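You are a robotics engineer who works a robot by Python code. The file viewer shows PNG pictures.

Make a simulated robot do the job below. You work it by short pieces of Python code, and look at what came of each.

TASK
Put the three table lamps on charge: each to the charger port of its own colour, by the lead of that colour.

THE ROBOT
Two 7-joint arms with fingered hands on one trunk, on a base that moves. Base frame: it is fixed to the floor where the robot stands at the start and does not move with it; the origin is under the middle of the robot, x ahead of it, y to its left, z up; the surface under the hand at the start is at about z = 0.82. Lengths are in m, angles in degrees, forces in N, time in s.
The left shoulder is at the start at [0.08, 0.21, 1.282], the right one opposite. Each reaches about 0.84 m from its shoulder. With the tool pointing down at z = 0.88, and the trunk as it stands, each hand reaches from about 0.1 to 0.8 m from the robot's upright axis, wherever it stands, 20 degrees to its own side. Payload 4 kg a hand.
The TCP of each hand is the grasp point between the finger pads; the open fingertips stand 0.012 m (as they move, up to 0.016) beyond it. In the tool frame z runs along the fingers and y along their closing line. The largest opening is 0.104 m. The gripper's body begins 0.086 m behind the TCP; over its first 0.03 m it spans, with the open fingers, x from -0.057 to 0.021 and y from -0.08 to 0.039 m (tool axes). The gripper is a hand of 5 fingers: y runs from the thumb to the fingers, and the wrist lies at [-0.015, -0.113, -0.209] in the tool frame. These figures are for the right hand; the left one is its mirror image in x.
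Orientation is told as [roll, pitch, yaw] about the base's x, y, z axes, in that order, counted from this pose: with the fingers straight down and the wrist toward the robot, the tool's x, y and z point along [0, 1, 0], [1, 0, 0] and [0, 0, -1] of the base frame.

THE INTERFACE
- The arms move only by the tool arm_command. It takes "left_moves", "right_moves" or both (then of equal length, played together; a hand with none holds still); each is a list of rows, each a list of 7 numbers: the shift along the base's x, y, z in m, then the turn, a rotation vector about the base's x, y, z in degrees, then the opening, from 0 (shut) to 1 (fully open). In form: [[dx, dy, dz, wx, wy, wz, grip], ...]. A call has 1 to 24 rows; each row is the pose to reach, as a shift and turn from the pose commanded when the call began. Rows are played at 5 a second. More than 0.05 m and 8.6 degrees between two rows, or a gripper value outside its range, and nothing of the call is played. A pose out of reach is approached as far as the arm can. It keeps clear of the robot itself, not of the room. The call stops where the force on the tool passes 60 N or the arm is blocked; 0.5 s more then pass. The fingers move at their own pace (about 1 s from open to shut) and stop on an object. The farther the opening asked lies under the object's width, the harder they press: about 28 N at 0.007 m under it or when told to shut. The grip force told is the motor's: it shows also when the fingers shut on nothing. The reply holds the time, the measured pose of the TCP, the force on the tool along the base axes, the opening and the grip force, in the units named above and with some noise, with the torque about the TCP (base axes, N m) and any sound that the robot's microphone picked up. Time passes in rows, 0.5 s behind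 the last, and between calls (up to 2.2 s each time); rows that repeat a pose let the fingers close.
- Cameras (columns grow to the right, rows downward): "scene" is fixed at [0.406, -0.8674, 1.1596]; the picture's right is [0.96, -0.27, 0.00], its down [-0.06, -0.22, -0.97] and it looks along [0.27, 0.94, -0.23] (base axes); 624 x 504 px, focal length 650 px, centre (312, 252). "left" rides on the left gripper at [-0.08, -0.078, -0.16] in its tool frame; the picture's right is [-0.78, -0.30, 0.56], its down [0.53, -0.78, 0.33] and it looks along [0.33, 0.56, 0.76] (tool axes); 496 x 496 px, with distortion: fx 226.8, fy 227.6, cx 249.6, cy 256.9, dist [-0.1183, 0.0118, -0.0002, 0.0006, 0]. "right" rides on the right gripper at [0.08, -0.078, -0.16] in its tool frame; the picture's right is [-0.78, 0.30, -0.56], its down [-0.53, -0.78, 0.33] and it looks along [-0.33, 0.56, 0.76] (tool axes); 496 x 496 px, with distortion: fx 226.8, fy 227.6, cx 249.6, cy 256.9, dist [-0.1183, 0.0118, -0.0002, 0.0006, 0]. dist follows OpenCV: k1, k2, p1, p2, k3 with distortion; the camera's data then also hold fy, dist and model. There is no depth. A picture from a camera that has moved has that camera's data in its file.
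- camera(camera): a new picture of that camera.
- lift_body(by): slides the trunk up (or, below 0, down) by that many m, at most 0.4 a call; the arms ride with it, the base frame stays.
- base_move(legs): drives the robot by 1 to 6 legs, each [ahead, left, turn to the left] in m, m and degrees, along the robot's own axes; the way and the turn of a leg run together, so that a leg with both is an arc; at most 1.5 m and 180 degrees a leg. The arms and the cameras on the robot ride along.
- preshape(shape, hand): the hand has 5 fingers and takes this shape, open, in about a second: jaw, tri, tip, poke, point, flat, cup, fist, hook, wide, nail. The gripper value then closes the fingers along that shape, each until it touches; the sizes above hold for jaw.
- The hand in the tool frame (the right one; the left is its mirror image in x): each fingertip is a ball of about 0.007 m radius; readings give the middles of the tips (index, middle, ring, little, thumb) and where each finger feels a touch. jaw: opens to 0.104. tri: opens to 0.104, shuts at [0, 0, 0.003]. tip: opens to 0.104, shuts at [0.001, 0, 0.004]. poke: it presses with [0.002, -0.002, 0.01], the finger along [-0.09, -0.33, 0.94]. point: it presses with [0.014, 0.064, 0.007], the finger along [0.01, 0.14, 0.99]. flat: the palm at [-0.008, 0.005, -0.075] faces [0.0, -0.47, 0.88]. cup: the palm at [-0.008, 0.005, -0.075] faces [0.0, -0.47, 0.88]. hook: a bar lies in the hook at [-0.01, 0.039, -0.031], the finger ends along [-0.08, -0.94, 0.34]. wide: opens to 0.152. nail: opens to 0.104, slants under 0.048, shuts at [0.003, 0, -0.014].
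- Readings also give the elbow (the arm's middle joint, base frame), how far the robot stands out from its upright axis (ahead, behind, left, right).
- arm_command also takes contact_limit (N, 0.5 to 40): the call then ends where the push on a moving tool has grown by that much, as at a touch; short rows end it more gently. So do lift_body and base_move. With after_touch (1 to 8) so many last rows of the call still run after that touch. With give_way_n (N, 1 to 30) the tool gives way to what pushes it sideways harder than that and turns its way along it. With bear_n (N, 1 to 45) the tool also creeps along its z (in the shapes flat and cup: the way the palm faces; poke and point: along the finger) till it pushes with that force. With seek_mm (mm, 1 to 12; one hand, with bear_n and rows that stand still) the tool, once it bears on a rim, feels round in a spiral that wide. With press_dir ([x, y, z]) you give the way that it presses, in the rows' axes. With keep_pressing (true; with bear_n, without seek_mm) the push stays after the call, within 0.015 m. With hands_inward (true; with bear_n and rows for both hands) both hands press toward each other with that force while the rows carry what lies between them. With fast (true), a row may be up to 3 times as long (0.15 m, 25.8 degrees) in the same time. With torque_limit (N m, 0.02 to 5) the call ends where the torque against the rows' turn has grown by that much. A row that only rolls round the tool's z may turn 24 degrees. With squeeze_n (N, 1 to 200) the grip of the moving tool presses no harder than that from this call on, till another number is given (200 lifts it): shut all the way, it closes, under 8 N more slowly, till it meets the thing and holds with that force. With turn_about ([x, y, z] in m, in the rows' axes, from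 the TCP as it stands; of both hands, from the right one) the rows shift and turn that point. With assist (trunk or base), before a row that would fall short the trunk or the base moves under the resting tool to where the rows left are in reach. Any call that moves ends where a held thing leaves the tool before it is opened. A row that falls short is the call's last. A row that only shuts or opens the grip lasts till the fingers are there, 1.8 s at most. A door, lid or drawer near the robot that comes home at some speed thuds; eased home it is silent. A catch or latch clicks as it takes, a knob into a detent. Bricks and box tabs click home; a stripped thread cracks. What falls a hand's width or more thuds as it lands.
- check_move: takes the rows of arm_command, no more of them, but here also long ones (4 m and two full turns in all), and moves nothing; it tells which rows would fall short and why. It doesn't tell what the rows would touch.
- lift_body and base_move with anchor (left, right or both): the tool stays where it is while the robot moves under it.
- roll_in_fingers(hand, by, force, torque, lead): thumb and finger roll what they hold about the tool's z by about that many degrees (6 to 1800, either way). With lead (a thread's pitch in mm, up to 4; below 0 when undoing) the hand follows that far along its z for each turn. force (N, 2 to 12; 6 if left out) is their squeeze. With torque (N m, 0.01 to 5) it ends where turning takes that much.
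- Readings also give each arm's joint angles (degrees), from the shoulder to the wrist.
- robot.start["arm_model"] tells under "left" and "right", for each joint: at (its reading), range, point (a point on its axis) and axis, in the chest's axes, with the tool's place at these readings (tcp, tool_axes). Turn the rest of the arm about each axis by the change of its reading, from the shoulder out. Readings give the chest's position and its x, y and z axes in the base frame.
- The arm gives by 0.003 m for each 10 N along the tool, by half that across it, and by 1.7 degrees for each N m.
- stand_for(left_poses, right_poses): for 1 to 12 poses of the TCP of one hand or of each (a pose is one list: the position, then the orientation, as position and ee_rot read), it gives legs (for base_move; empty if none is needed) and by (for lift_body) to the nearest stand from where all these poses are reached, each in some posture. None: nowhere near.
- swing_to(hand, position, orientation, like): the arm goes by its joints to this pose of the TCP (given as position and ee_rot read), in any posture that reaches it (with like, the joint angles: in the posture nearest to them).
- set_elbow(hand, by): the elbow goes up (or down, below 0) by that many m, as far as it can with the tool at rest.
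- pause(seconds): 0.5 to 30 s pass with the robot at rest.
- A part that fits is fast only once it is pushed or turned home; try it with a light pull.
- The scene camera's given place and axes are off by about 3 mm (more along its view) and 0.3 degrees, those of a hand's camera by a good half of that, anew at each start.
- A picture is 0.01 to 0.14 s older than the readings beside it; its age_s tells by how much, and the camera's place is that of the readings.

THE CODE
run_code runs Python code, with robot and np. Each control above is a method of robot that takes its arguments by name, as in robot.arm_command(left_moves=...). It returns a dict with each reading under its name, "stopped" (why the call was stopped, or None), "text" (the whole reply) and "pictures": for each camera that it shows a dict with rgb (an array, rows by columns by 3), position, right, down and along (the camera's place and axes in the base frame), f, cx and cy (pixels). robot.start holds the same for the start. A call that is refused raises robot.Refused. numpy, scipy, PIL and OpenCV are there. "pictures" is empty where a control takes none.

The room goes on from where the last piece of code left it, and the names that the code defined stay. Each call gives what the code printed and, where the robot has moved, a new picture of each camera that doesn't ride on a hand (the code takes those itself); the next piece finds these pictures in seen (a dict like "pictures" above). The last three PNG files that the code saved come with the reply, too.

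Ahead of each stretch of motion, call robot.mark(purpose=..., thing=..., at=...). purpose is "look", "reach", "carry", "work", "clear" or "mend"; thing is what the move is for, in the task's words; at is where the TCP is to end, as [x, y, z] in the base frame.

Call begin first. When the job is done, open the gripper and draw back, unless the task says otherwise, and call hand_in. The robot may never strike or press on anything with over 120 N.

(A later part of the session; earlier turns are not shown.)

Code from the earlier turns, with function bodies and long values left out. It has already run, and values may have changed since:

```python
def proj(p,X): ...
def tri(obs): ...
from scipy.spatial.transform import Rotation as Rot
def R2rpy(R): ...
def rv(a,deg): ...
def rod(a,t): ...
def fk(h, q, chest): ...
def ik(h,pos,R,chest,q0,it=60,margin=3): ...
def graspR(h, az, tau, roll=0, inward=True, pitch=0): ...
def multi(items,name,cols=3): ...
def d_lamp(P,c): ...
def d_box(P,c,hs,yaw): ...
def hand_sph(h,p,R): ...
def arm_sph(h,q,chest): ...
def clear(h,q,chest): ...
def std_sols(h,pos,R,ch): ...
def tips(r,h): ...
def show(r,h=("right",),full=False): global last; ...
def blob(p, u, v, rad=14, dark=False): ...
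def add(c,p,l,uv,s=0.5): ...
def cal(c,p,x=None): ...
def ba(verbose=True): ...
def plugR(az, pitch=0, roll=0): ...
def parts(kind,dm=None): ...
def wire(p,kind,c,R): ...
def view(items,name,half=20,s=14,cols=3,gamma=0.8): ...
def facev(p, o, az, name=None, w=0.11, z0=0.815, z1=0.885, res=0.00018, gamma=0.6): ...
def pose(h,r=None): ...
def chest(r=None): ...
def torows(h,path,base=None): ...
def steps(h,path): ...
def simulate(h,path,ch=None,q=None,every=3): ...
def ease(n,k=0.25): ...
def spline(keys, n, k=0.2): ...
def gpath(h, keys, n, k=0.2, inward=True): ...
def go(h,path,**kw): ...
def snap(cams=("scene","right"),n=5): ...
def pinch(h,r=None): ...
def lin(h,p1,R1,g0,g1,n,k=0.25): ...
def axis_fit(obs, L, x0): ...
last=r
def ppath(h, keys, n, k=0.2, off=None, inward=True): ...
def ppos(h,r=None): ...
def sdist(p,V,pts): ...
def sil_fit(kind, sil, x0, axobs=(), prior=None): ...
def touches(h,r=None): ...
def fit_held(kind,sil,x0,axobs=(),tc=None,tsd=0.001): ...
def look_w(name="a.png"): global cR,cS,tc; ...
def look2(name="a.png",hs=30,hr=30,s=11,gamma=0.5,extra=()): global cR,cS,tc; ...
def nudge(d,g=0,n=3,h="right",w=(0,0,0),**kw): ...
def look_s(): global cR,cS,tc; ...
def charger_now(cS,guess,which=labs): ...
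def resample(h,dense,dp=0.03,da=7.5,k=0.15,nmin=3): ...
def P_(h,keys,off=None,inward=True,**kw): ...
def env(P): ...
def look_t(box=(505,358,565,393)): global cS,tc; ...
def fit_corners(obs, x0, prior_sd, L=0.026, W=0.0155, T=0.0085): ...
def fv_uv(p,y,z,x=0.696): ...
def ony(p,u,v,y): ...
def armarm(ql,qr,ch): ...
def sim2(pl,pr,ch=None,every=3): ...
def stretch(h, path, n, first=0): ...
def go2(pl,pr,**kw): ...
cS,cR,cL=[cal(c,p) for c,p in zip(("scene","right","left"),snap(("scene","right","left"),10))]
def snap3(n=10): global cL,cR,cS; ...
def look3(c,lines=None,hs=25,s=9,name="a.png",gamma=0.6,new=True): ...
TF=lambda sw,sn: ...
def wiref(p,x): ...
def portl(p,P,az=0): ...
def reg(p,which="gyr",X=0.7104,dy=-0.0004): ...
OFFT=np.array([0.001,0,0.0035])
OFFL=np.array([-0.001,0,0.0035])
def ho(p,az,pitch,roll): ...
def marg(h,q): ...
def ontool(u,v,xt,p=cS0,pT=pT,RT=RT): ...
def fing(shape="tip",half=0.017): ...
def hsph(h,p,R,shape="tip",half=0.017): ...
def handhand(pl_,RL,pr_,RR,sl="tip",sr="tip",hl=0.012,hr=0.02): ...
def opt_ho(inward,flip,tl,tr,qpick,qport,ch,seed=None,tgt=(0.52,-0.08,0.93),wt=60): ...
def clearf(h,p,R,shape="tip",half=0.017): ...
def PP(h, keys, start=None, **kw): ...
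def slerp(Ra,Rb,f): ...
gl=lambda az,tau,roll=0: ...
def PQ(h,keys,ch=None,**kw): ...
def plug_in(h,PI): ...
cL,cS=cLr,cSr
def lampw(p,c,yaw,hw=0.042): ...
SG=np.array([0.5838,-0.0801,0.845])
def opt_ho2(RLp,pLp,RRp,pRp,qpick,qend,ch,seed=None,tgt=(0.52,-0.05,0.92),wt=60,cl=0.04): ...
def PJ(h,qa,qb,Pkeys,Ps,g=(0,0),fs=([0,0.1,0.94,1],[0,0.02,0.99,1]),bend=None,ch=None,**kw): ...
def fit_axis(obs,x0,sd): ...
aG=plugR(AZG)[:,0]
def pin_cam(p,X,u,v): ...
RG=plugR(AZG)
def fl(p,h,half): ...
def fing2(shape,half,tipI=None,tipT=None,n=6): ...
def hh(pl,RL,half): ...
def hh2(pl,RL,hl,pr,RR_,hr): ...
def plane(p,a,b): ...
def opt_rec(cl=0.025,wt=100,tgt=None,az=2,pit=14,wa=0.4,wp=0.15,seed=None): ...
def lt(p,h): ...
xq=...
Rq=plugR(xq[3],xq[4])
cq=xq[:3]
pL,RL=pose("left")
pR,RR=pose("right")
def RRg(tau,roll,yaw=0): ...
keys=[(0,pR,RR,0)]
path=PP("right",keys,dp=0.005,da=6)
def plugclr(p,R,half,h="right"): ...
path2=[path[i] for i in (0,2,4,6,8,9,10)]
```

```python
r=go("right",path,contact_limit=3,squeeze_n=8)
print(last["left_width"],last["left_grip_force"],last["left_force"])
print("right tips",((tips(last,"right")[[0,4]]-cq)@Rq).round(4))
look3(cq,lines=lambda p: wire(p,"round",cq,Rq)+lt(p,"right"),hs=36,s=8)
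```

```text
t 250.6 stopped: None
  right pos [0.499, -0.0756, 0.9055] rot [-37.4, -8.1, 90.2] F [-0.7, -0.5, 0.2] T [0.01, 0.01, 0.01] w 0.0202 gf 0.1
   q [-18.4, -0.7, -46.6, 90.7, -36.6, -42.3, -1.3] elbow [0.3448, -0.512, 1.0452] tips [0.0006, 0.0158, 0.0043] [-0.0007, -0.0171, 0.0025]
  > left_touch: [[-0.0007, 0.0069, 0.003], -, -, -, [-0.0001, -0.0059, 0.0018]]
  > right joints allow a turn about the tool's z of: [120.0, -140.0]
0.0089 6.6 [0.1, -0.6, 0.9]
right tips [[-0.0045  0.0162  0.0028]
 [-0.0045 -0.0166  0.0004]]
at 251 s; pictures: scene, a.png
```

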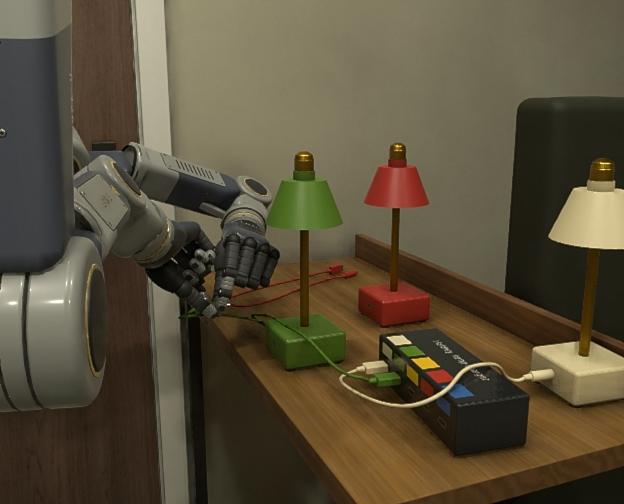

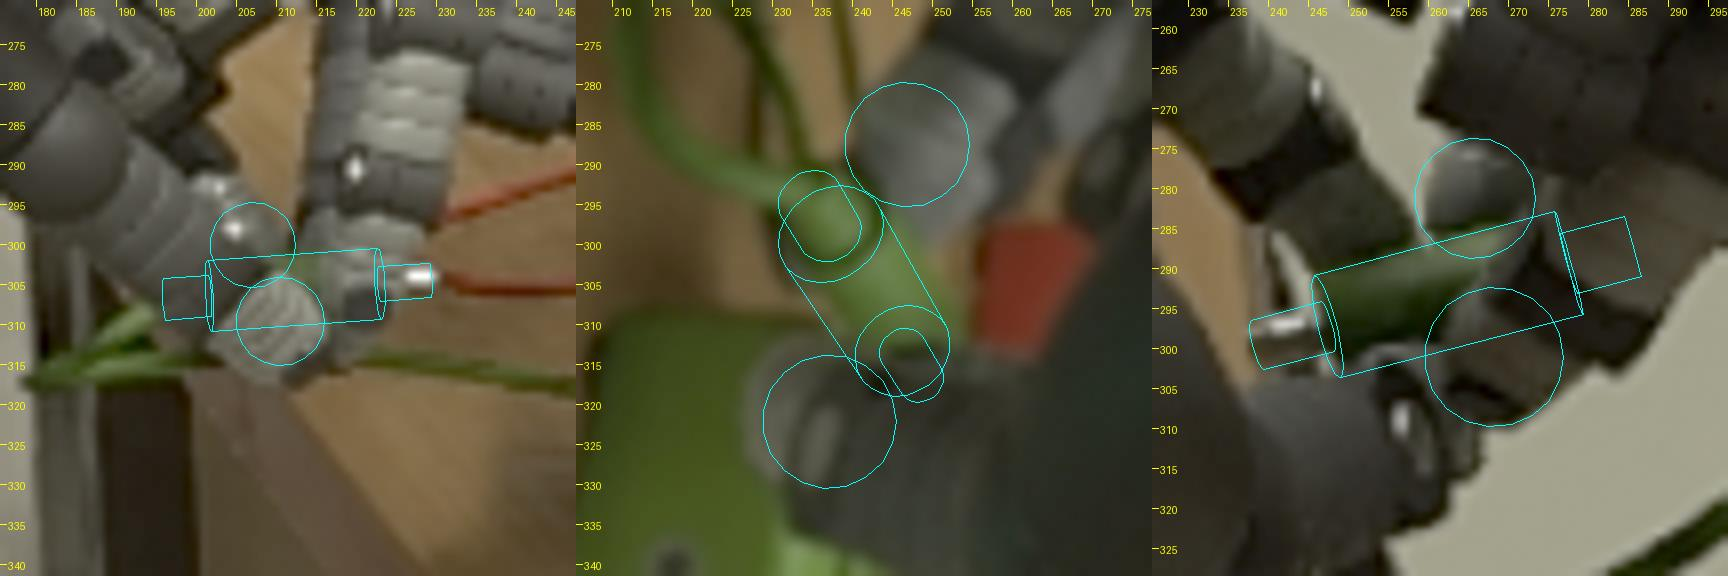

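```python
d=Rq@np.array([-2.2,0.1,-1.0])
rows=[[*(d/1000),0,0,0,0.19]]+[[*(d/1000),0,0,0,0]]*2
r=robot.arm_command(right_moves=[[float(v) for v in x] for x in rows],squeeze_n=8); show(r,("left","right"))
print("right tips",((tips(last,"right")[[0,4]]-cq)@Rq).round(4),"touch",((touches("right")-cq)@Rq).round(4))
print("left tips",((tips(last,"left")[[0,4]]-cq)@Rq).round(4),"touch",((touches("left")-cq)@Rq).round(4))
look3(cq,lines=lambda p: wire(p,"round",cq,Rq)+lt(p,"right"),hs=36,s=8)
```

```text
t 252.3 stopped: None
  left pos [0.515, -0.0732, 0.9005] rot [-26.5, -31.1, -80.0] F [-0.1, 0.6, -0.6] T [-0.03, 0.0, -0.02] w 0.0089 gf 5.8
   q [29.6, 33.8, -38.8, 40.8, 81.4, -113.0, -98.4] elbow [0.3129, 0.0317, 1.0857] tips [-0.0016, 0.0108, 0.0032] [0.0002, -0.0109, 0.0032]
  right pos [0.4955, -0.0767, 0.9041] rot [-37.4, -8.0, 90.3] F [0.4, 0.2, 0.4] T [0.01, 0.02, 0.03] w 0.0072 gf 8.2
   q [-18.6, -0.8, -46.8, 90.5, -37.2, -42.4, -0.7] elbow [0.3442, -0.5107, 1.0459] tips [0.0018, 0.0104, 0.0036] [0.0001, -0.0115, 0.0028]
  > left_touch: [[-0.0011, 0.007, 0.0029], -, -, -, [-0.0006, -0.0051, 0.0021]]
  > right_touch: [[0.001, 0.0057, 0.0043], -, -, -, [0.0018, -0.0067, 0.0029]]
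  > right joints allow a turn about the tool's z of: [120.0, -140.0]
right tips [[-0.0094  0.0098  0.0004]
 [-0.0084 -0.0121 -0.001 ]] touch [[-0.0083  0.0052 -0.0003]
 [-0.0097 -0.0072 -0.0014]]
left tips [[ 0.0083 -0.0082  0.0033]
 [ 0.007   0.0099 -0.0087]] touch [[ 0.0084 -0.0049  0.0013]
 [ 0.0074  0.0057 -0.0045]]
at 252 s; pictures: scene, a.png
```

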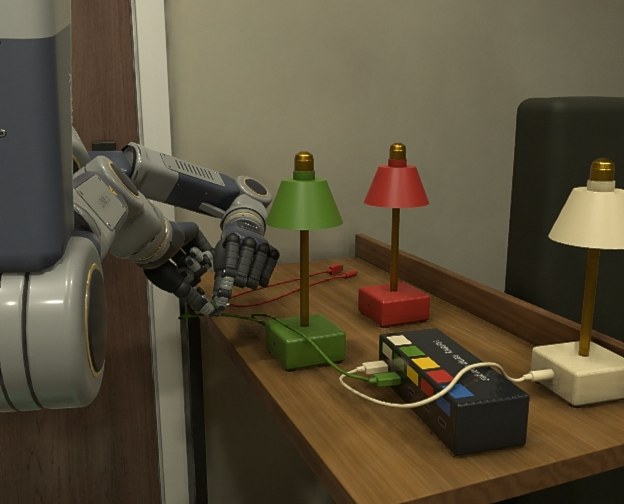

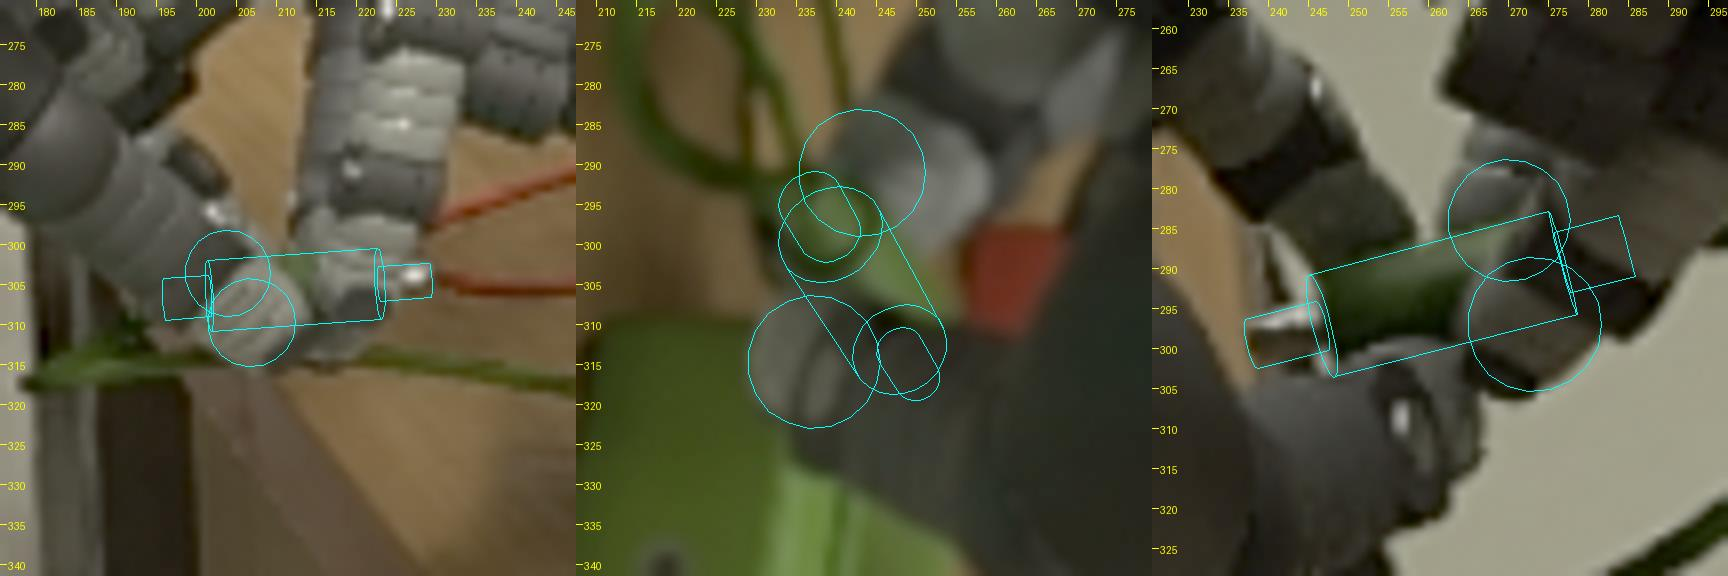

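```python
pL,RL=pose("left"); pR,RR=pose("right")
Rq2=plugR(3,-1); cq2=ppos("right")+Rq2[:,0]*0.0089
PLUG_R=(RR.T@(cq2-pR),RR.T@Rq2)
RH=graspR("left",22,0,-34); pH=np.array([0.648,-0.046,0.871])
keysL=[(0,pL,RL,0),(0.5,pL+np.array([0.001,0,0.001]),RL,0.2),(1.5,pL-RL[:,2]*0.022+[0.003,0.004,0.002],RL,0.2),
       (2.8,np.array([0.548,-0.005,0.93]),slerp(RL,RH,0.45),0.1),(4,np.array([0.615,0.0,0.912]),slerp(RL,RH,0.9),0.0),(5,np.array([0.646,-0.035,0.892])-RH@OFFL,RH,0),(5.5,pH+[0,0,0.007]-RH@OFFL,RH,0)]
pl=PP("left",keysL,dp=0.018,da=6)
pl=[(pL,RL,0.2)]+pl
RpI=plugR(6); cI=SG-aG*(0.0215+0.012)+np.array([0,0,0.0005]); 
RRI=graspR("right",6,37.5,0); print((RpI.T@RRI).round(2),PLUG_R[1].T.round(2))
pRI=cI-aG*0.0089-RRI@pinch("right")
n=len(pl); k0=6
pr=[(pR,RR,0)]*k0+[(pR+(pRI-pR)*s+np.array([-0.004,0,0.006])*np.sin(np.pi*s),slerp(RR,RRI,s),0) for s in ease(n-k0,0.25)]
print(len(pl),len(pr),steps("right",pr))
sim2(pl,pr,every=2)
print([handhand(a[0],a[1],b[0],b[1],hl=0.007+0.052*a[2],hr=0.011)[0] for a,b in zip(pl,pr)])
print([clearf("left",a[0],a[1],"tip",0.007+0.052*a[2]) for a in pl[4:]])
print(robot.check_move(left_moves=torows("left",pl),right_moves=torows("right",pr))["text"])
```

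```text
left rows 17 max step [0.0172 4.5844]
[[-0.79  0.    0.61]
 [ 0.    1.   -0.  ]
 [-0.61  0.   -0.79]] [[-0.78  0.04  0.63]
 [ 0.12  0.99  0.08]
 [-0.62  0.14 -0.78]]
18 18 [0.0093 1.0388]
0 True True [  30.   35.  -41.   39.   83. -112.  -99.] [-18.  -1. -46.  91. -36. -42.  -2.] [(0.027, 'lamp_g', 'hand'), (0.07, 'lamp_g', 'hand'), (0.012, 'hand', 'hand')]
2 True True [  31.   37.  -45.   39.   88. -112.  -98.] [-18.  -1. -46.  91. -36. -42.  -2.] [(0.017, 'lamp_g', 'hand'), (0.07, 'lamp_g', 'hand'), (0.018, 'hand', 'hand')]
4 True True [  34.   41.  -48.   38.   91. -112.  -99.] [-18.  -1. -46.  91. -36. -42.  -2.] [(0.016, 'lamp_g', 'hand'), (0.07, 'lamp_g', 'hand'), (0.036, 'hand', 'hand')]
6 True True [  39.   40.  -46.   41.   91. -110. -100.] [-18.  -1. -46.  90. -36. -42.  -2.] [(0.026, 'lamp_g', 'hand'), (0.069, 'lamp_g', 'hand'), (0.055, 'hand', 'hand')]
8 True True [  42.   38.  -44.   44.   91. -105. -102.] [-18.  -1. -46.  90. -34. -41.  -5.] [(0.035, 'lamp_g', 'hand'), (0.067, 'lamp_g', 'hand'), (0.067, 'hand', 'hand')]
10 True True [  41.   38.  -43.   42.   92. -100. -105.] [-17.  -0. -45.  88. -30. -40. -10.] [(0.03, 'lamp_g', 'hand'), (0.064, 'lamp_g', 'hand'), (0.078, 'hand', 'hand')]
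12 True True [  37.   39.  -41.   38.   93.  -94. -109.] [-16.   1. -44.  86. -27. -39. -14.] [(0.027, 'lamp_g', 'hand'), (0.063, 'lamp_g', 'hand'), (0.09, 'hand', 'hand')]
14 True True [  33.   38.  -39.   36.   95.  -89. -111.] [-15.   2. -43.  83. -24. -37. -18.] [(0.02, 'lamp_g', 'hand'), (0.062, 'lamp_g', 'hand'), (0.088, 'hand', 'hand')]
16 True True [  30.   37.  -39.   34.   96.  -86. -113.] [-14.   3. -43.  81. -22. -36. -21.] [(0.023, 'lamp_g', 'hand'), (0.06, 'base_g', 'hand'), (0.079, 'hand', 'hand')]
17 True True [  30.   37.  -39.   33.   96.  -85. -113.] [-14.   3. -43.  80. -21. -36. -21.] [(0.02, 'lamp_g', 'hand'), (0.057, 'base_g', 'hand'), (0.076, 'hand', 'hand')]
worst [(0.016, 'lamp_g', 'hand', 3), (0.057, 'base_g', 'hand', 17), (0.012, 'hand', 'hand', 0)]
[0.0039, 0.005, 0.0096, 0.0197, 0.0245, 0.0295, 0.037, 0.0459, 0.0549, 0.065, 0.0743, 0.0829, 0.0909, 0.094, 0.0936, 0.0906, 0.0861, 0.0836]
[(0.004, 'lamp_g', 'ring0'), (0.016, 'lamp_g', 'ring0'), (0.025, 'lamp_g', 'ring0'), (0.03, 'lamp_g', 'ring0'), (0.029, 'lamp_g', 'mid0'), (0.026, 'lamp_g', 'mid0'), (0.025, 'lamp_g', 'mid0'), (0.026, 'lamp_g', 'mid0'), (0.028, 'lamp_g', 'mid0'), (0.025, 'lamp_g', 'mid0'), (0.018, 'lamp_g', 'mid0'), (0.013, 'lamp_g', 'mid0'), (0.007, 'base_g', 'thumb0'), (0.003, 'base_g', 'thumb0')]
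every row is in reach
left fingertips at the last pose, as now bent (base frame): [[0.651, -0.054, 0.884], [0.642, -0.008, 0.929], [0.656, 0.003, 0.933], [0.665, 0.012, 0.937], [0.645, -0.037, 0.873]]
right fingertips at the last pose, as now bent (base frame): [[0.541, -0.073, 0.844], [0.514, -0.089, 0.896], [0.523, -0.093, 0.913], [0.528, -0.092, 0.924], [0.543, -0.094, 0.846]]
at 252 s; pictures: scene
```

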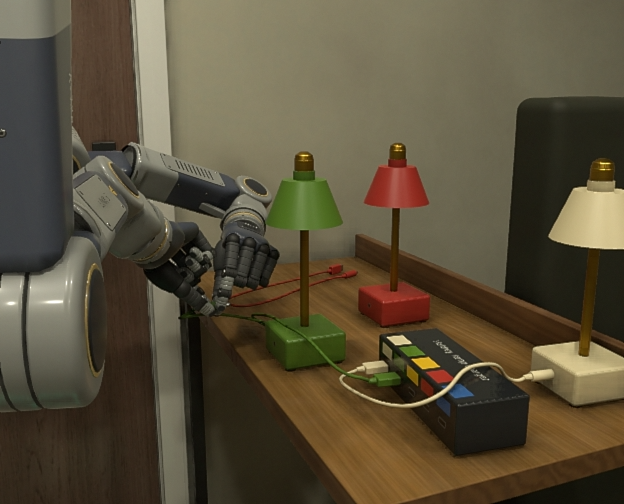

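```python
r=robot.arm_command(right_moves=[[0,0,0,0,0,0,0]],squeeze_n=13); show(r,("right",))
ok=0.005<last["right_width"]<0.010 and all(abs(t[2]-0.0033)<0.0025 for t in last["right_touch"] if t is not None)
pL,RL=pose("left"); pR,RR=pose("right")
keysL=[(0,pL,RL,0.2),(0.4,pL+np.array([0.0005,0.001,0.001]),RL,0.2),(1.5,pL+[0.002,0.016,0.018],RL,0.2),
       (2.8,np.array([0.543,0.0,0.928]),slerp(RL,RH,0.45),0.1),(4,np.array([0.615,0.003,0.912]),slerp(RL,RH,0.9),0.0),(5,np.array([0.646,-0.035,0.892])-RH@OFFL,RH,0),(5.5,pH+[0,0,0.007]-RH@OFFL,RH,0)]
pl=[(pL,RL,0.2)]+PP("left",keysL,dp=0.018,da=6)
n=len(pl); k0=6
pRI=cI-aG*0.0089-RRI@pinch("right")
pr=[(pR,RR,0)]*k0+[(pR+(pRI-pR)*s+np.array([-0.004,0,0.006])*np.sin(np.pi*s),slerp(RR,RRI,s),0) for s in ease(n-k0,0.25)]
print([handhand(a[0],a[1],b[0],b[1],hl=0.007+0.052*a[2],hr=0.011)[0] for a,b in zip(pl,pr)])
cl_=[clearf("left",a[0],a[1],"tip",0.007+0.052*a[2]) for a in pl]; print(cl_[:8],ok)
if ok and min(c[0] for c in cl_[:-2])>0.006:
    robot.mark(purpose="carry",thing="green lead's round plug to the green lamp",at=[float(v) for v in pRI])
    r=go2(pl,pr)
    x=plug_in("right",PLUG_R); print(x.round(4))
    look3(SG-aG*0.02,lines=lambda p: wire(p,"round",x[:3],plugR(*x[3:]))+lt(p,"right"),hs=36,s=8)
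```

```text
t 253.0 stopped: None
  right pos [0.4955, -0.0767, 0.9041] rot [-37.4, -8.0, 90.3] F [1.2, -0.1, -0.1] T [0.02, 0.01, 0.02] w 0.0072 gf 12.9
   q [-18.6, -0.8, -46.8, 90.5, -37.2, -42.3, -0.7] elbow [0.3442, -0.5107, 1.0459] tips [0.0018, 0.0104, 0.0036] [0.0001, -0.0115, 0.0028]
  > left_touch: [[-0.0006, 0.0072, 0.0039], -, -, -, [-0.0012, -0.0053, 0.0022]]
  > right_touch: [[0.0015, 0.0057, 0.0043], -, -, -, [0.0005, -0.0057, 0.0028]]
  > right joints allow a turn about the tool's z of: [120.0, -140.0]
left rows 18 max step [0.0172 4.0697]
[0.0039, 0.0041, 0.0059, 0.0106, 0.015, 0.0216, 0.0311, 0.0415, 0.0501, 0.059, 0.0688, 0.0779, 0.0864, 0.0938, 0.0947, 0.0934, 0.0901, 0.0859, 0.0836]
[(0.018, 'lamp_g', 'mid0'), (0.015, 'lamp_g', 'ring0'), (0.007, 'lamp_g', 'ring0'), (0.004, 'lamp_g', 'ring0'), (0.012, 'lamp_g', 'ring0'), (0.023, 'lamp_g', 'ring0'), (0.031, 'lamp_g', 'ring0'), (0.037, 'lamp_g', 'ring0')] True
at 253 s; pictures: scene
```

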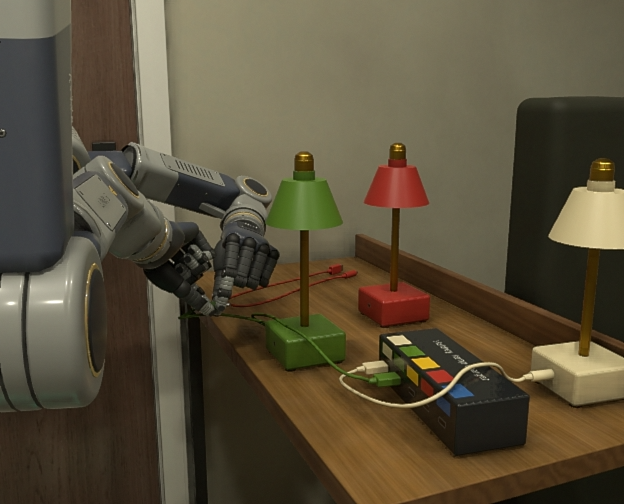

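```python
keysL=[(0,pL,RL,0.2),(0.4,pL+np.array([0.0,0.001,0.001]),RL,0.2),(1.3,pL+[-0.001,0.016,0.011],RL,0.2),(2.0,pL+[0.003,0.042,0.018],slerp(RL,RH,0.15),0.17),
       (2.9,np.array([0.548,0.003,0.925]),slerp(RL,RH,0.45),0.1),(4,np.array([0.615,0.003,0.912]),slerp(RL,RH,0.9),0.0),(5,np.array([0.646,-0.035,0.892])-RH@OFFL,RH,0),(5.5,pH+[0,0,0.007]-RH@OFFL,RH,0)]
pl=[(pL,RL,0.2)]+PP("left",keysL,dp=0.018,da=6)
n=len(pl); k0=6
pr=[(pR,RR,0)]*k0+[(pR+(pRI-pR)*s+np.array([-0.004,0,0.006])*np.sin(np.pi*s),slerp(RR,RRI,s),0) for s in ease(n-k0,0.25)]
cq=cq2;Rq=Rq2
print([handhand(a[0],a[1],b[0],b[1],hl=0.007+0.052*a[2],hr=0.011)[0] for a,b in zip(pl,pr)][:8],[plugclr(a[0],a[1],0.007+0.052*a[2],"left") for a in pl[:6]])
cl_=[clearf("left",a[0],a[1],"tip",0.007+0.052*a[2]) for a in pl]; print(cl_[:8],ok)
if min(c[0] for c in cl_[:-2])>0.008 and min(plugclr(a[0],a[1],0.007+0.052*a[2],"left")[0] for a in pl[:6])>1.5:
    robot.mark(purpose="carry",thing="green lead's round plug to the green lamp",at=[float(v) for v in pRI])
    r=go2(pl,pr)
    x=plug_in("right",PLUG_R); print(x.round(4))
    look3(SG-aG*0.02,lines=lambda p: wire(p,"round",x[:3],plugR(*x[3:]))+lt(p,"right"),hs=36,s=8)
```

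```text
left rows 18 max step [0.0168 3.5938]
[0.0039, 0.0039, 0.0071, 0.0092, 0.0118, 0.02, 0.0321, 0.0443] [(2.5, 'index0'), (1.2, 'index0'), (3.1, 'index0'), (11.3, 'index0'), (22.6, 'index0'), (35.5, 'index0')]
[(0.018, 'lamp_g', 'mid0'), (0.015, 'lamp_g', 'ring0'), (0.011, 'lamp_g', 'ring0'), (0.012, 'lamp_g', 'ring0'), (0.019, 'lamp_g', 'ring0'), (0.029, 'lamp_g', 'ring0'), (0.035, 'lamp_g', 'ring0'), (0.039, 'lamp_g', 'ring0')] True
at 253 s; pictures: none, as the robot has not moved
```

```python
keysL=[(0,pL,RL,0.24),(0.4,pL+np.array([0.0,0.001,0.0015]),RL,0.24),(1.3,pL+[-0.001,0.015,0.0115],RL,0.24),(2.0,pL+[0.003,0.042,0.018],slerp(RL,RH,0.15),0.18),
       (2.9,np.array([0.548,0.003,0.925]),slerp(RL,RH,0.45),0.1),(4,np.array([0.615,0.003,0.912]),slerp(RL,RH,0.9),0.0),(5,np.array([0.646,-0.035,0.892])-RH@OFFL,RH,0),(5.5,pH+[0,0,0.007]-RH@OFFL,RH,0)]
pl=[(pL,RL,0.24)]+PP("left",keysL,dp=0.018,da=6)
n=len(pl); k0=6
pr=[(pR,RR,0)]*k0+[(pR+(pRI-pR)*s+np.array([-0.004,0,0.006])*np.sin(np.pi*s),slerp(RR,RRI,s),0) for s in ease(n-k0,0.25)]
pc=[plugclr(a[0],a[1],0.007+0.052*a[2],"left") for a in pl[:6]]; print(pc)
cl_=[clearf("left",a[0],a[1],"tip",0.007+0.052*a[2]) for a in pl]; print(cl_[:6])
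if min(c[0] for c in cl_[:-2])>0.008 and min(pc)[0]>2:
    robot.mark(purpose="carry",thing="green lead's round plug to the green lamp",at=[float(v) for v in pRI])
    r=go2(pl,pr)
    x=plug_in("right",PLUG_R); print(x.round(4))
    look3(SG-aG*0.02,lines=lambda p: wire(p,"round",x[:3],plugR(*x[3:]))+lt(p,"right"),hs=36,s=8)
```

```text
left rows 18 max step [0.0168 3.7671]
[(4.5, 'index0'), (3.9, 'index0'), (5.2, 'index0'), (11.6, 'index0'), (22.4, 'index0'), (35.5, 'index0')]
[(0.018, 'lamp_g', 'mid0'), (0.015, 'lamp_g', 'ring0'), (0.01, 'lamp_g', 'ring0'), (0.012, 'lamp_g', 'ring0'), (0.019, 'lamp_g', 'ring0'), (0.029, 'lamp_g', 'ring0')]
t 258.1 stopped: None
  left pos [0.6472, -0.0437, 0.8821] rot [-0.1, -34.2, -68.1] F [0.4, -0.1, -0.2] T [-0.01, -0.04, 0.02] w 0.0 gf 6.1
   q [26.8, 35.4, -28.4, 34.8, 87.7, -88.3, -112.9] elbow [0.3244, 0.0301, 1.0873] tips [-0.0021, 0.0033, 0.0044] [0.0005, -0.006, 0.0032]
  right pos [0.5397, -0.0823, 0.8483] rot [-37.4, 0.0, 95.5] F [-0.1, -0.2, -0.1] T [0.02, 0.0, 0.0] w 0.0061 gf 13.3
   q [-14.7, 3.6, -43.2, 80.2, -22.8, -36.3, -18.8] elbow [0.3597, -0.499, 1.041] tips [0.0018, 0.0104, 0.0036] [0.0001, -0.0115, 0.0028]
  > right_touch: [[0.001, 0.0062, 0.0051], -, -, -, [0.0002, -0.0065, 0.005]]
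  > left joints allow a turn about the tool's z of: [40.0, -270.0]
  > right joints allow a turn about the tool's z of: [140.0, -130.0]
[ 0.5497 -0.0815  0.845   8.0347 -1.3659 -7.9933]
at 258 s; pictures: scene, a.png
```

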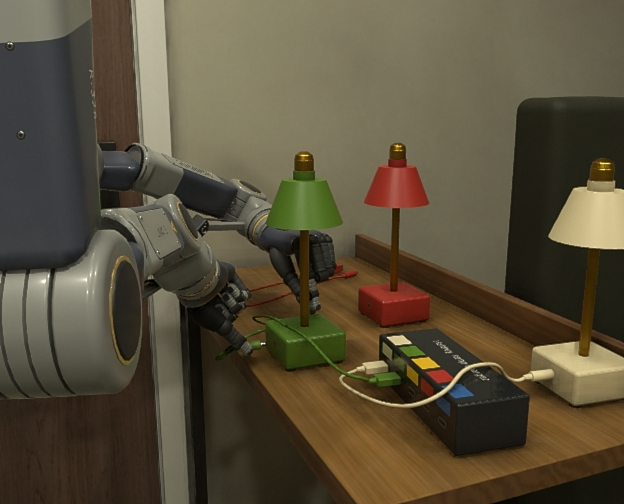

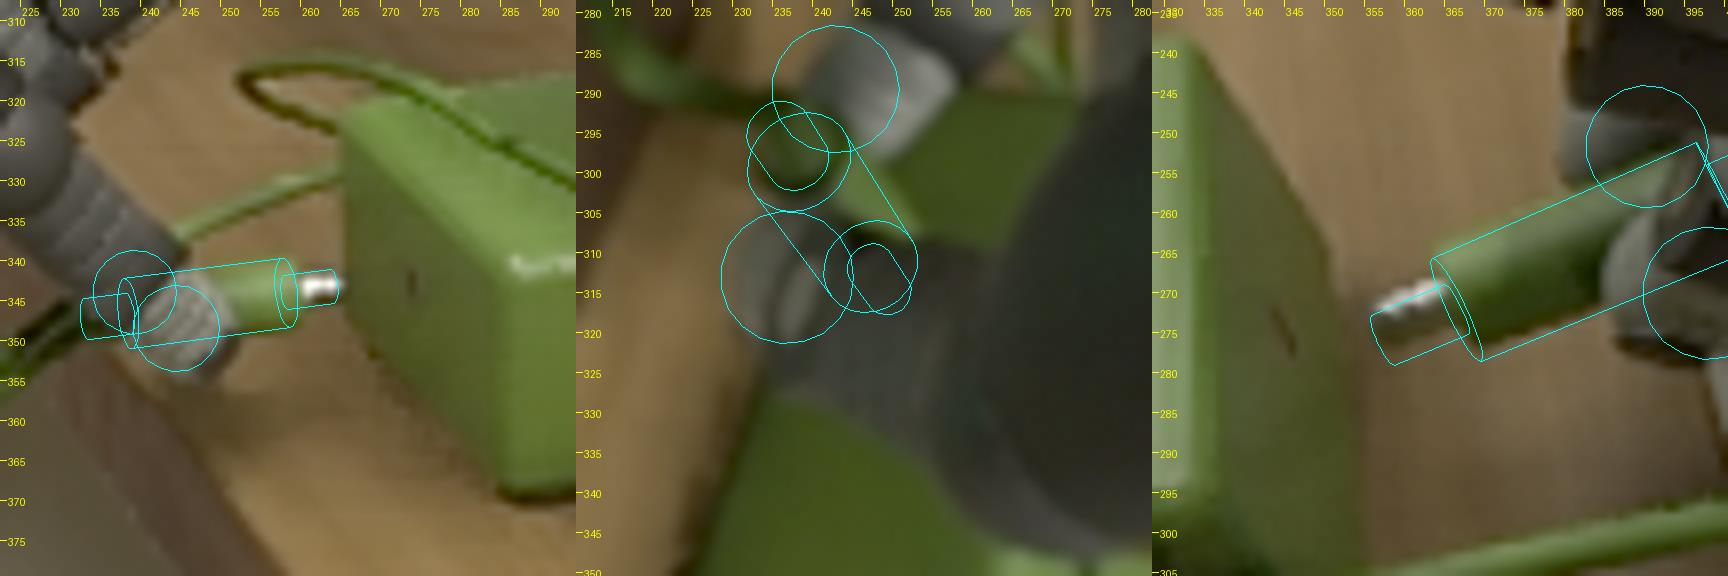

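```python
print(proj(cL,SG),proj(cS,SG),tri([(cS,273.7,343),(cL,344.7,274.6)]))
cL2_=pin_cam(cL,SG,344.7,274.6); cS2_=pin_cam(cS,SG,273.7,343)
multi([(cS,(240,330,285,360),14,dict(gamma=0.6)),(cL,(338,250,398,290),11,dict(gamma=0.6))],"a.png",2)
```

```text
[[342.8226 278.4927]] [[273.815  342.3652]] (array([ 0.5824, -0.084 ,  0.8455]), [0.4, 0.4])
shift [ 2.4  2.3 -1.6]
shift [0.2 0.3 0.8]
at 258 s; pictures: a.png
```

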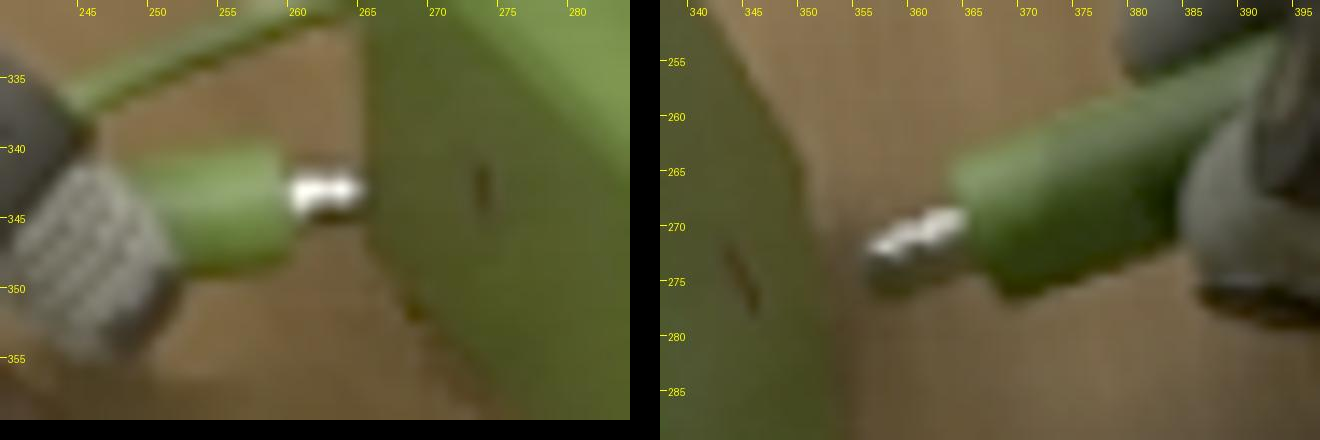

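```python
S2,_=tri([(cS,273.8,343),(cL,344.8,274.6)])
xg=fit_axis([(cS,0.0215,265.0,343.5),(cL,0.0215,357.3,274.0),(cS,0.0135,259.3,344.3),(cL,0.0135,366.3,270.6),(cS,0.004,252,345.2),(cL,0.001,380,265.6)],[0.549,-0.083,0.845,8,-1],[.004]*3+[5,5])
tipg=xg[:3]+plugR(*xg[3:])[:,0]*0.0215
print("socket - tip in socket frame (mm)",((S2-tipg)@RG*1000).round(1), "pinch in plug frame",((ppos("right")-xg[:3])@plugR(*xg[3:])*1000).round(1))
```

```text
fit [ 0.5502 -0.0823  0.8452  3.6132 -1.6465] res [-0.1  0.3 -0.7  0.2 -0.3  0.1 -0.5  0.2 -0.  -0.1  0.9 -0.4  0.2  0.1
  0.  -0.4 -0.1] sd [0.0002 0.0007 0.0005 2.4188 1.8296] tip [ 0.5717 -0.0809  0.8445]
socket - tip in socket frame (mm) [10.4 -4.3  0.9] pinch in plug frame [-9.3  0.1 -0.3]
at 258 s; pictures: none, as the robot has not moved
```

```python
robot.mark(purpose="work",thing="green lead's round plug into the green lamp",at=[0.563,-0.085,0.849])
d=RG@np.array([7.9,-4.6,0.7]); wv=Rot.from_matrix(rv(np.array([0,0,1.]),1.0)@rv(RG[:,1],-1.0)).as_rotvec(degrees=True)
rowsR=[[*(d*s/1000+RG[:,1]*(-0.001)*np.sin(np.pi*s)),*(wv*s),0] for s in (0.35,0.75,1.0)]
rowsL=[[0,0,-0.0025*s,0,0,0,0] for s in (0.35,0.75,1.0)]
r=robot.arm_command(left_moves=rowsL,right_moves=[[float(v) for v in x] for x in rowsR]); show(r,("left","right"))
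r=robot.arm_command(left_moves=[[0,0,0,0,0,0,0]]*6,bear_n=15,press_dir=[0,0,-1],keep_pressing=True); show(r,("left","right"))
snap3(); print(proj(cL,S2))
u,v=proj(cL,S2)[0].round().astype(int)
multi([(cS,(245,330,290,360),14,dict(gamma=0.6)),(cL,(int(u-10),int(v-24),int(u+45),int(v+14)),12,dict(gamma=0.6))],"a.png",2)
```

```text
t 259.2 stopped: None
  left pos [0.6488, -0.0436, 0.8795] rot [-0.1, -34.1, -67.6] F [1.0, -1.2, 1.6] T [0.03, 0.01, 0.0] w 0.0 gf 6.5
   q [26.7, 35.5, -28.2, 34.2, 87.8, -87.8, -113.4] elbow [0.3276, 0.0287, 1.0895] tips [-0.0021, 0.0033, 0.0044] [0.0005, -0.006, 0.0032]
  right pos [0.5486, -0.0868, 0.8492] rot [-38.5, 0.1, 96.5] F [0.7, 0.6, -0.4] T [0.0, -0.02, 0.02] w 0.0061 gf 13.1
   q [-13.1, 2.7, -42.3, 80.6, -20.9, -34.4, -23.6] elbow [0.3573, -0.5007, 1.0449] tips [0.0018, 0.0104, 0.0036] [0.0001, -0.0115, 0.0028]
  > right_touch: [[0.0015, 0.0062, 0.0048], -, -, -, [0.0009, -0.0055, 0.0043]]
  > left joints allow a turn about the tool's z of: [30.0, -270.0]
  > right joints allow a turn about the tool's z of: [10.0, -140.0]
t 260.5 stopped: None
  left pos [0.6474, -0.042, 0.8762] rot [-0.1, -34.4, -67.7] F [-2.4, 2.7, 13.1] T [-0.03, 0.05, 0.01] w 0.0 gf 6.0
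   q [26.0, 36.4, -27.8, 31.5, 88.2, -87.9, -115.0] elbow [0.331, 0.0293, 1.0897] tips [-0.0014, 0.0071, 0.0056] [0.0005, -0.0023, 0.0012]
  right pos [0.5484, -0.087, 0.8496] rot [-38.5, 0.1, 96.5] F [-0.2, -0.4, 0.2] T [-0.01, 0.02, -0.04] w 0.0061 gf 13.3
   q [-13.1, 2.8, -42.2, 80.3, -20.7, -34.2, -23.6] elbow [0.3584, -0.4993, 1.0433] tips [0.0018, 0.0104, 0.0036] [0.0001, -0.0115, 0.0028]
  > left_touch: [-, -, -, -, [-0.0032, -0.0019, 0.0089]]
  > right_touch: [[0.0007, 0.0059, 0.005], -, -, -, [0.0013, -0.0058, 0.004]]
  > left joints allow a turn about the tool's z of: [30.0, -260.0]
[[344.4216 266.748 ]]
at 261 s; pictures: scene, a.png
```

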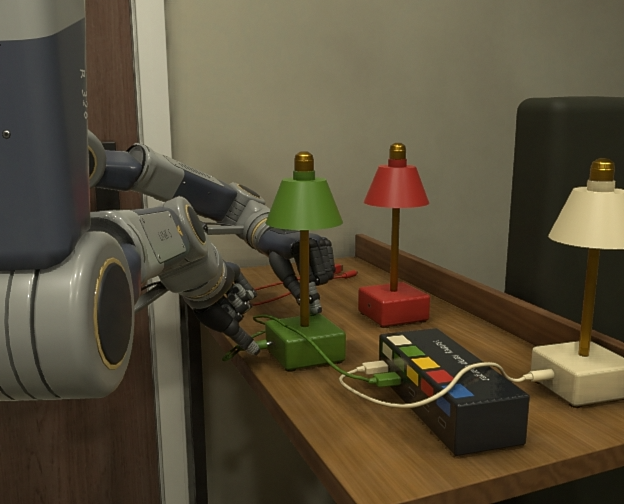

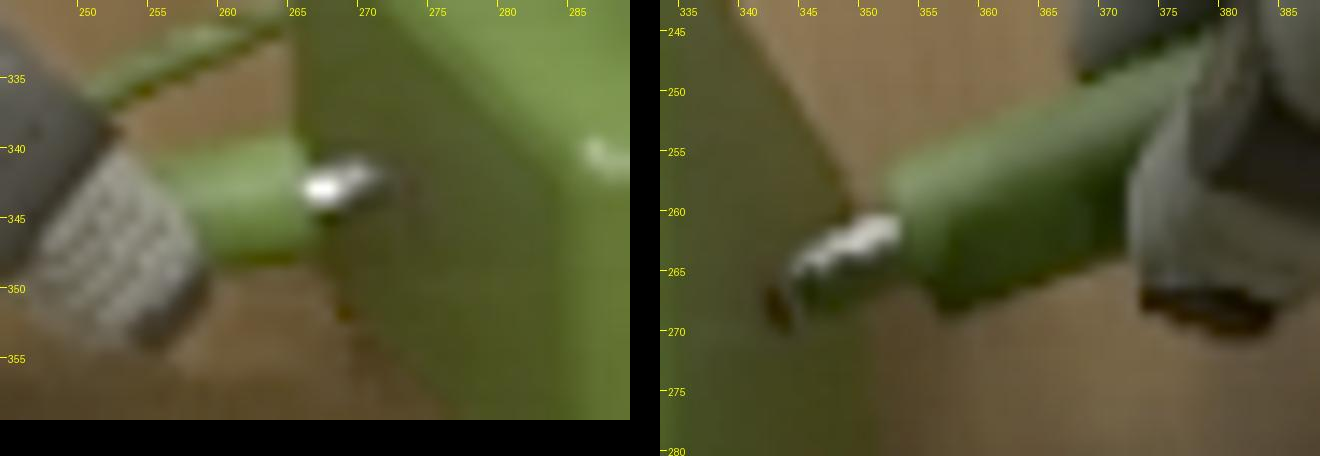

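```python
def state():
    pp=ppos("right"); F=np.array(last["right_force"])@RG
    T=touches("right")
    print("  pinch rel socket (mm)",((pp-S2)@RG*1000).round(1),"touch",((T-S2)@RG*1000).round(1).tolist(),"F",F.round(1),"w",last["right_width"],"leftF",last["left_force"])
def lk():
    snap3(); u,v=proj(cL,S2)[0].round().astype(int)
    multi([(cS,(245,330,290,360),14,dict(gamma=0.6)),(cL,(int(u-10),int(v-24),int(u+45),int(v+14)),12,dict(gamma=0.6)),(cR,(220,280,270,330),9,dict(gamma=0.6))],"a.png",3)
state()
d=RG@np.array([8.0,0,0])+np.array([0,0,-0.4])
rows=[[*(RG[:,0]*s/1000+np.array([0,0,-0.0004])),0,0,0,0] for s in (1.5,3,4.5,6,7.5)]
r=robot.arm_command(right_moves=[[float(v) for v in x] for x in rows],contact_limit=4); show(r); state(); lk()
```

```text
pinch rel socket (mm) [-32.9   0.1   1. ] touch [[-31.7, 6.6, -0.2], [-32.7, -5.1, 0.2]] F [-0.2 -0.4  0.2] w 0.0061 leftF [-2.4, 2.7, 13.1]
t 261.7 stopped: None
  right pos [0.5534, -0.0855, 0.8483] rot [-38.4, 0.0, 96.6] F [-3.6, 0.0, -0.1] T [0.01, 0.01, 0.03] w 0.0061 gf 12.9
   q [-12.7, 3.4, -42.0, 79.8, -19.4, -33.8, -24.7] elbow [0.3595, -0.5014, 1.0406] tips [0.0018, 0.0104, 0.0036] [0.001, -0.0104, 0.0032]
  > left_touch: [-, -, -, -, [-0.003, -0.0017, 0.0079]]
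  > right_touch: [[0.0006, 0.0068, 0.005], -, -, -, [0.0021, -0.0059, 0.0042]]
  > right joints allow a turn about the tool's z of: [10.0, -140.0]
  pinch rel socket (mm) [-28.1   1.6  -0.7] touch [[-26.5, 8.4, -1.5], [-28.0, -4.3, -1.8]] F [-3.6  0.4 -0.1] w 0.0061 leftF [-4.1, 3.4, 14.4]
at 262 s; pictures: scene, a.png
```

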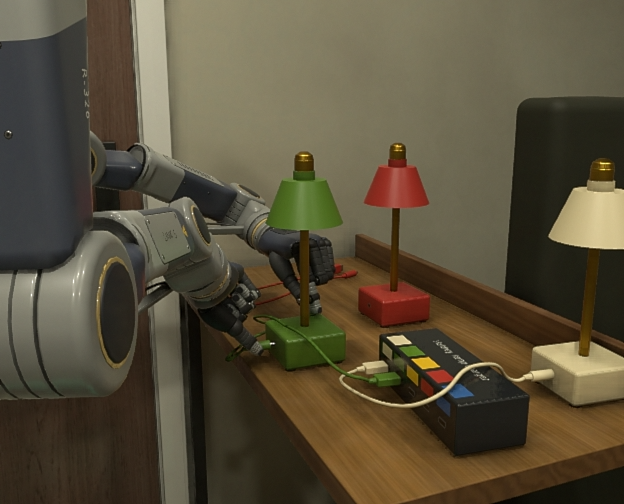

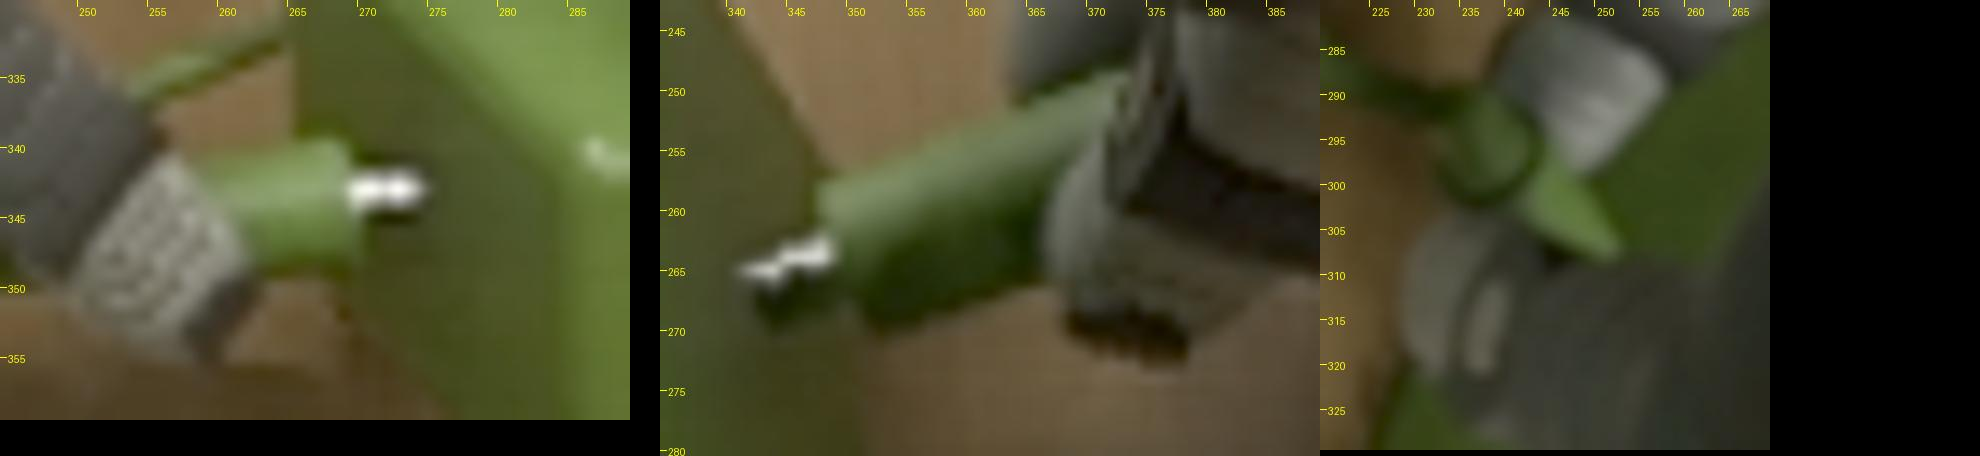

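```python
rows=[[*((RG[:,0]*a+RG[:,1]*y+np.array([0,0,z]))/1000),0,0,0,0] for a,y,z in ((0.5,-0.7,0.9),(1.7,-1.2,1.4),(2.9,-1.5,1.8),(4.0,-1.8,2.2))]
r=robot.arm_command(right_moves=[[float(v) for v in x] for x in rows],contact_limit=8); show(r); state(); lk()
```

```text
t 263.0 stopped: None
  right pos [0.5565, -0.0872, 0.8508] rot [-38.4, -0.1, 96.7] F [-6.6, 0.7, -0.3] T [0.0, 0.05, 0.01] w 0.0064 gf 13.3
   q [-12.2, 3.3, -41.7, 80.2, -18.0, -34.0, -26.5] elbow [0.3595, -0.5014, 1.0406] tips [0.0018, 0.0104, 0.0036] [0.001, -0.0104, 0.0032]
  > left_touch: [-, -, -, -, [-0.0032, -0.001, 0.0075]]
  > right_touch: [[0.0012, 0.0062, 0.0054], -, -, -, [0.0003, -0.006, 0.0037]]
  > right joints allow a turn about the tool's z of: [10.0, -140.0]
  pinch rel socket (mm) [-25.2  -0.4   1.8] touch [[-23.8, 5.8, 0.4], [-24.0, -6.4, 2.2]] F [-6.5  1.4 -0.3] w 0.0064 leftF [-3.7, 3.8, 13.9]
at 263 s; pictures: scene, a.png
```

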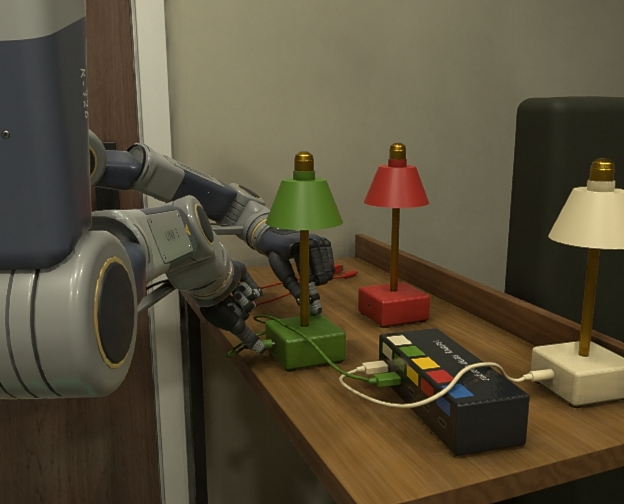

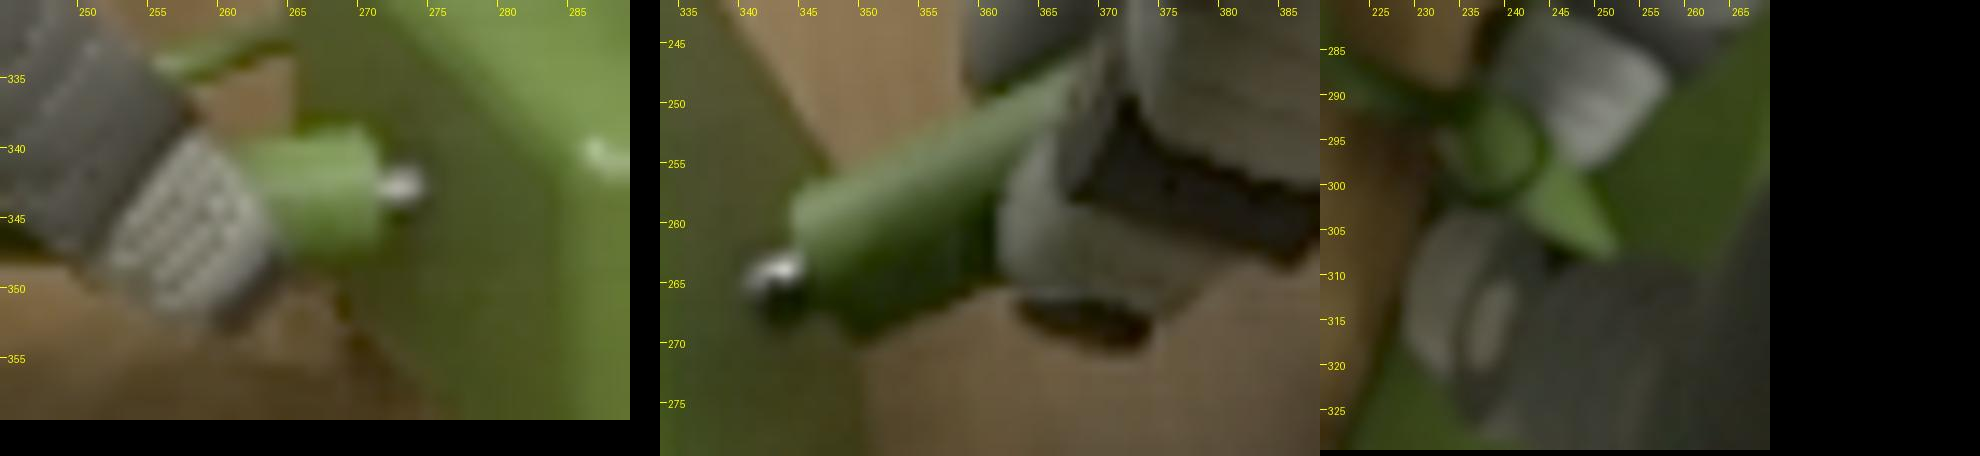

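```python
rows=[[*((RG[:,0]*a+RG[:,1]*y+np.array([0,0,z]))/1000),0,0,0,0] for a,y,z in ((1.2,0,-0.3),(2.4,0,-0.4),(3.6,0,-0.4),(4.8,-0.1,-0.4))]
r=robot.arm_command(right_moves=[[float(v) for v in x] for x in rows],contact_limit=7); show(r); state(); lk()
```

```text
t 264.3 stopped: None
  right pos [0.5591, -0.0869, 0.85] rot [-38.4, 0.3, 97.0] F [-10.5, -0.9, -0.6] T [0.0, 0.04, 0.0] w 0.0065 gf 13.9
   q [-12.0, 3.7, -41.7, 79.9, -17.0, -33.9, -27.6] elbow [0.362, -0.5001, 1.0444] tips [0.0018, 0.0104, 0.0036] [0.0008, -0.0093, 0.0026]
  > left_touch: [-, -, -, -, [-0.0019, -0.0009, 0.0086]]
  > right_touch: [[0.001, 0.0059, 0.0046], -, -, -, [0.0021, -0.0055, 0.0022]]
  > right joints allow a turn about the tool's z of: [10.0, -150.0]
  pinch rel socket (mm) [-22.7   0.2   1.3] touch [[-21.6, 5.5, 0.3], [-23.7, -5.9, 1.5]] F [-10.5   0.2  -0.6] w 0.0065 leftF [-4.0, 3.3, 14.7]
at 264 s; pictures: scene, a.png
```

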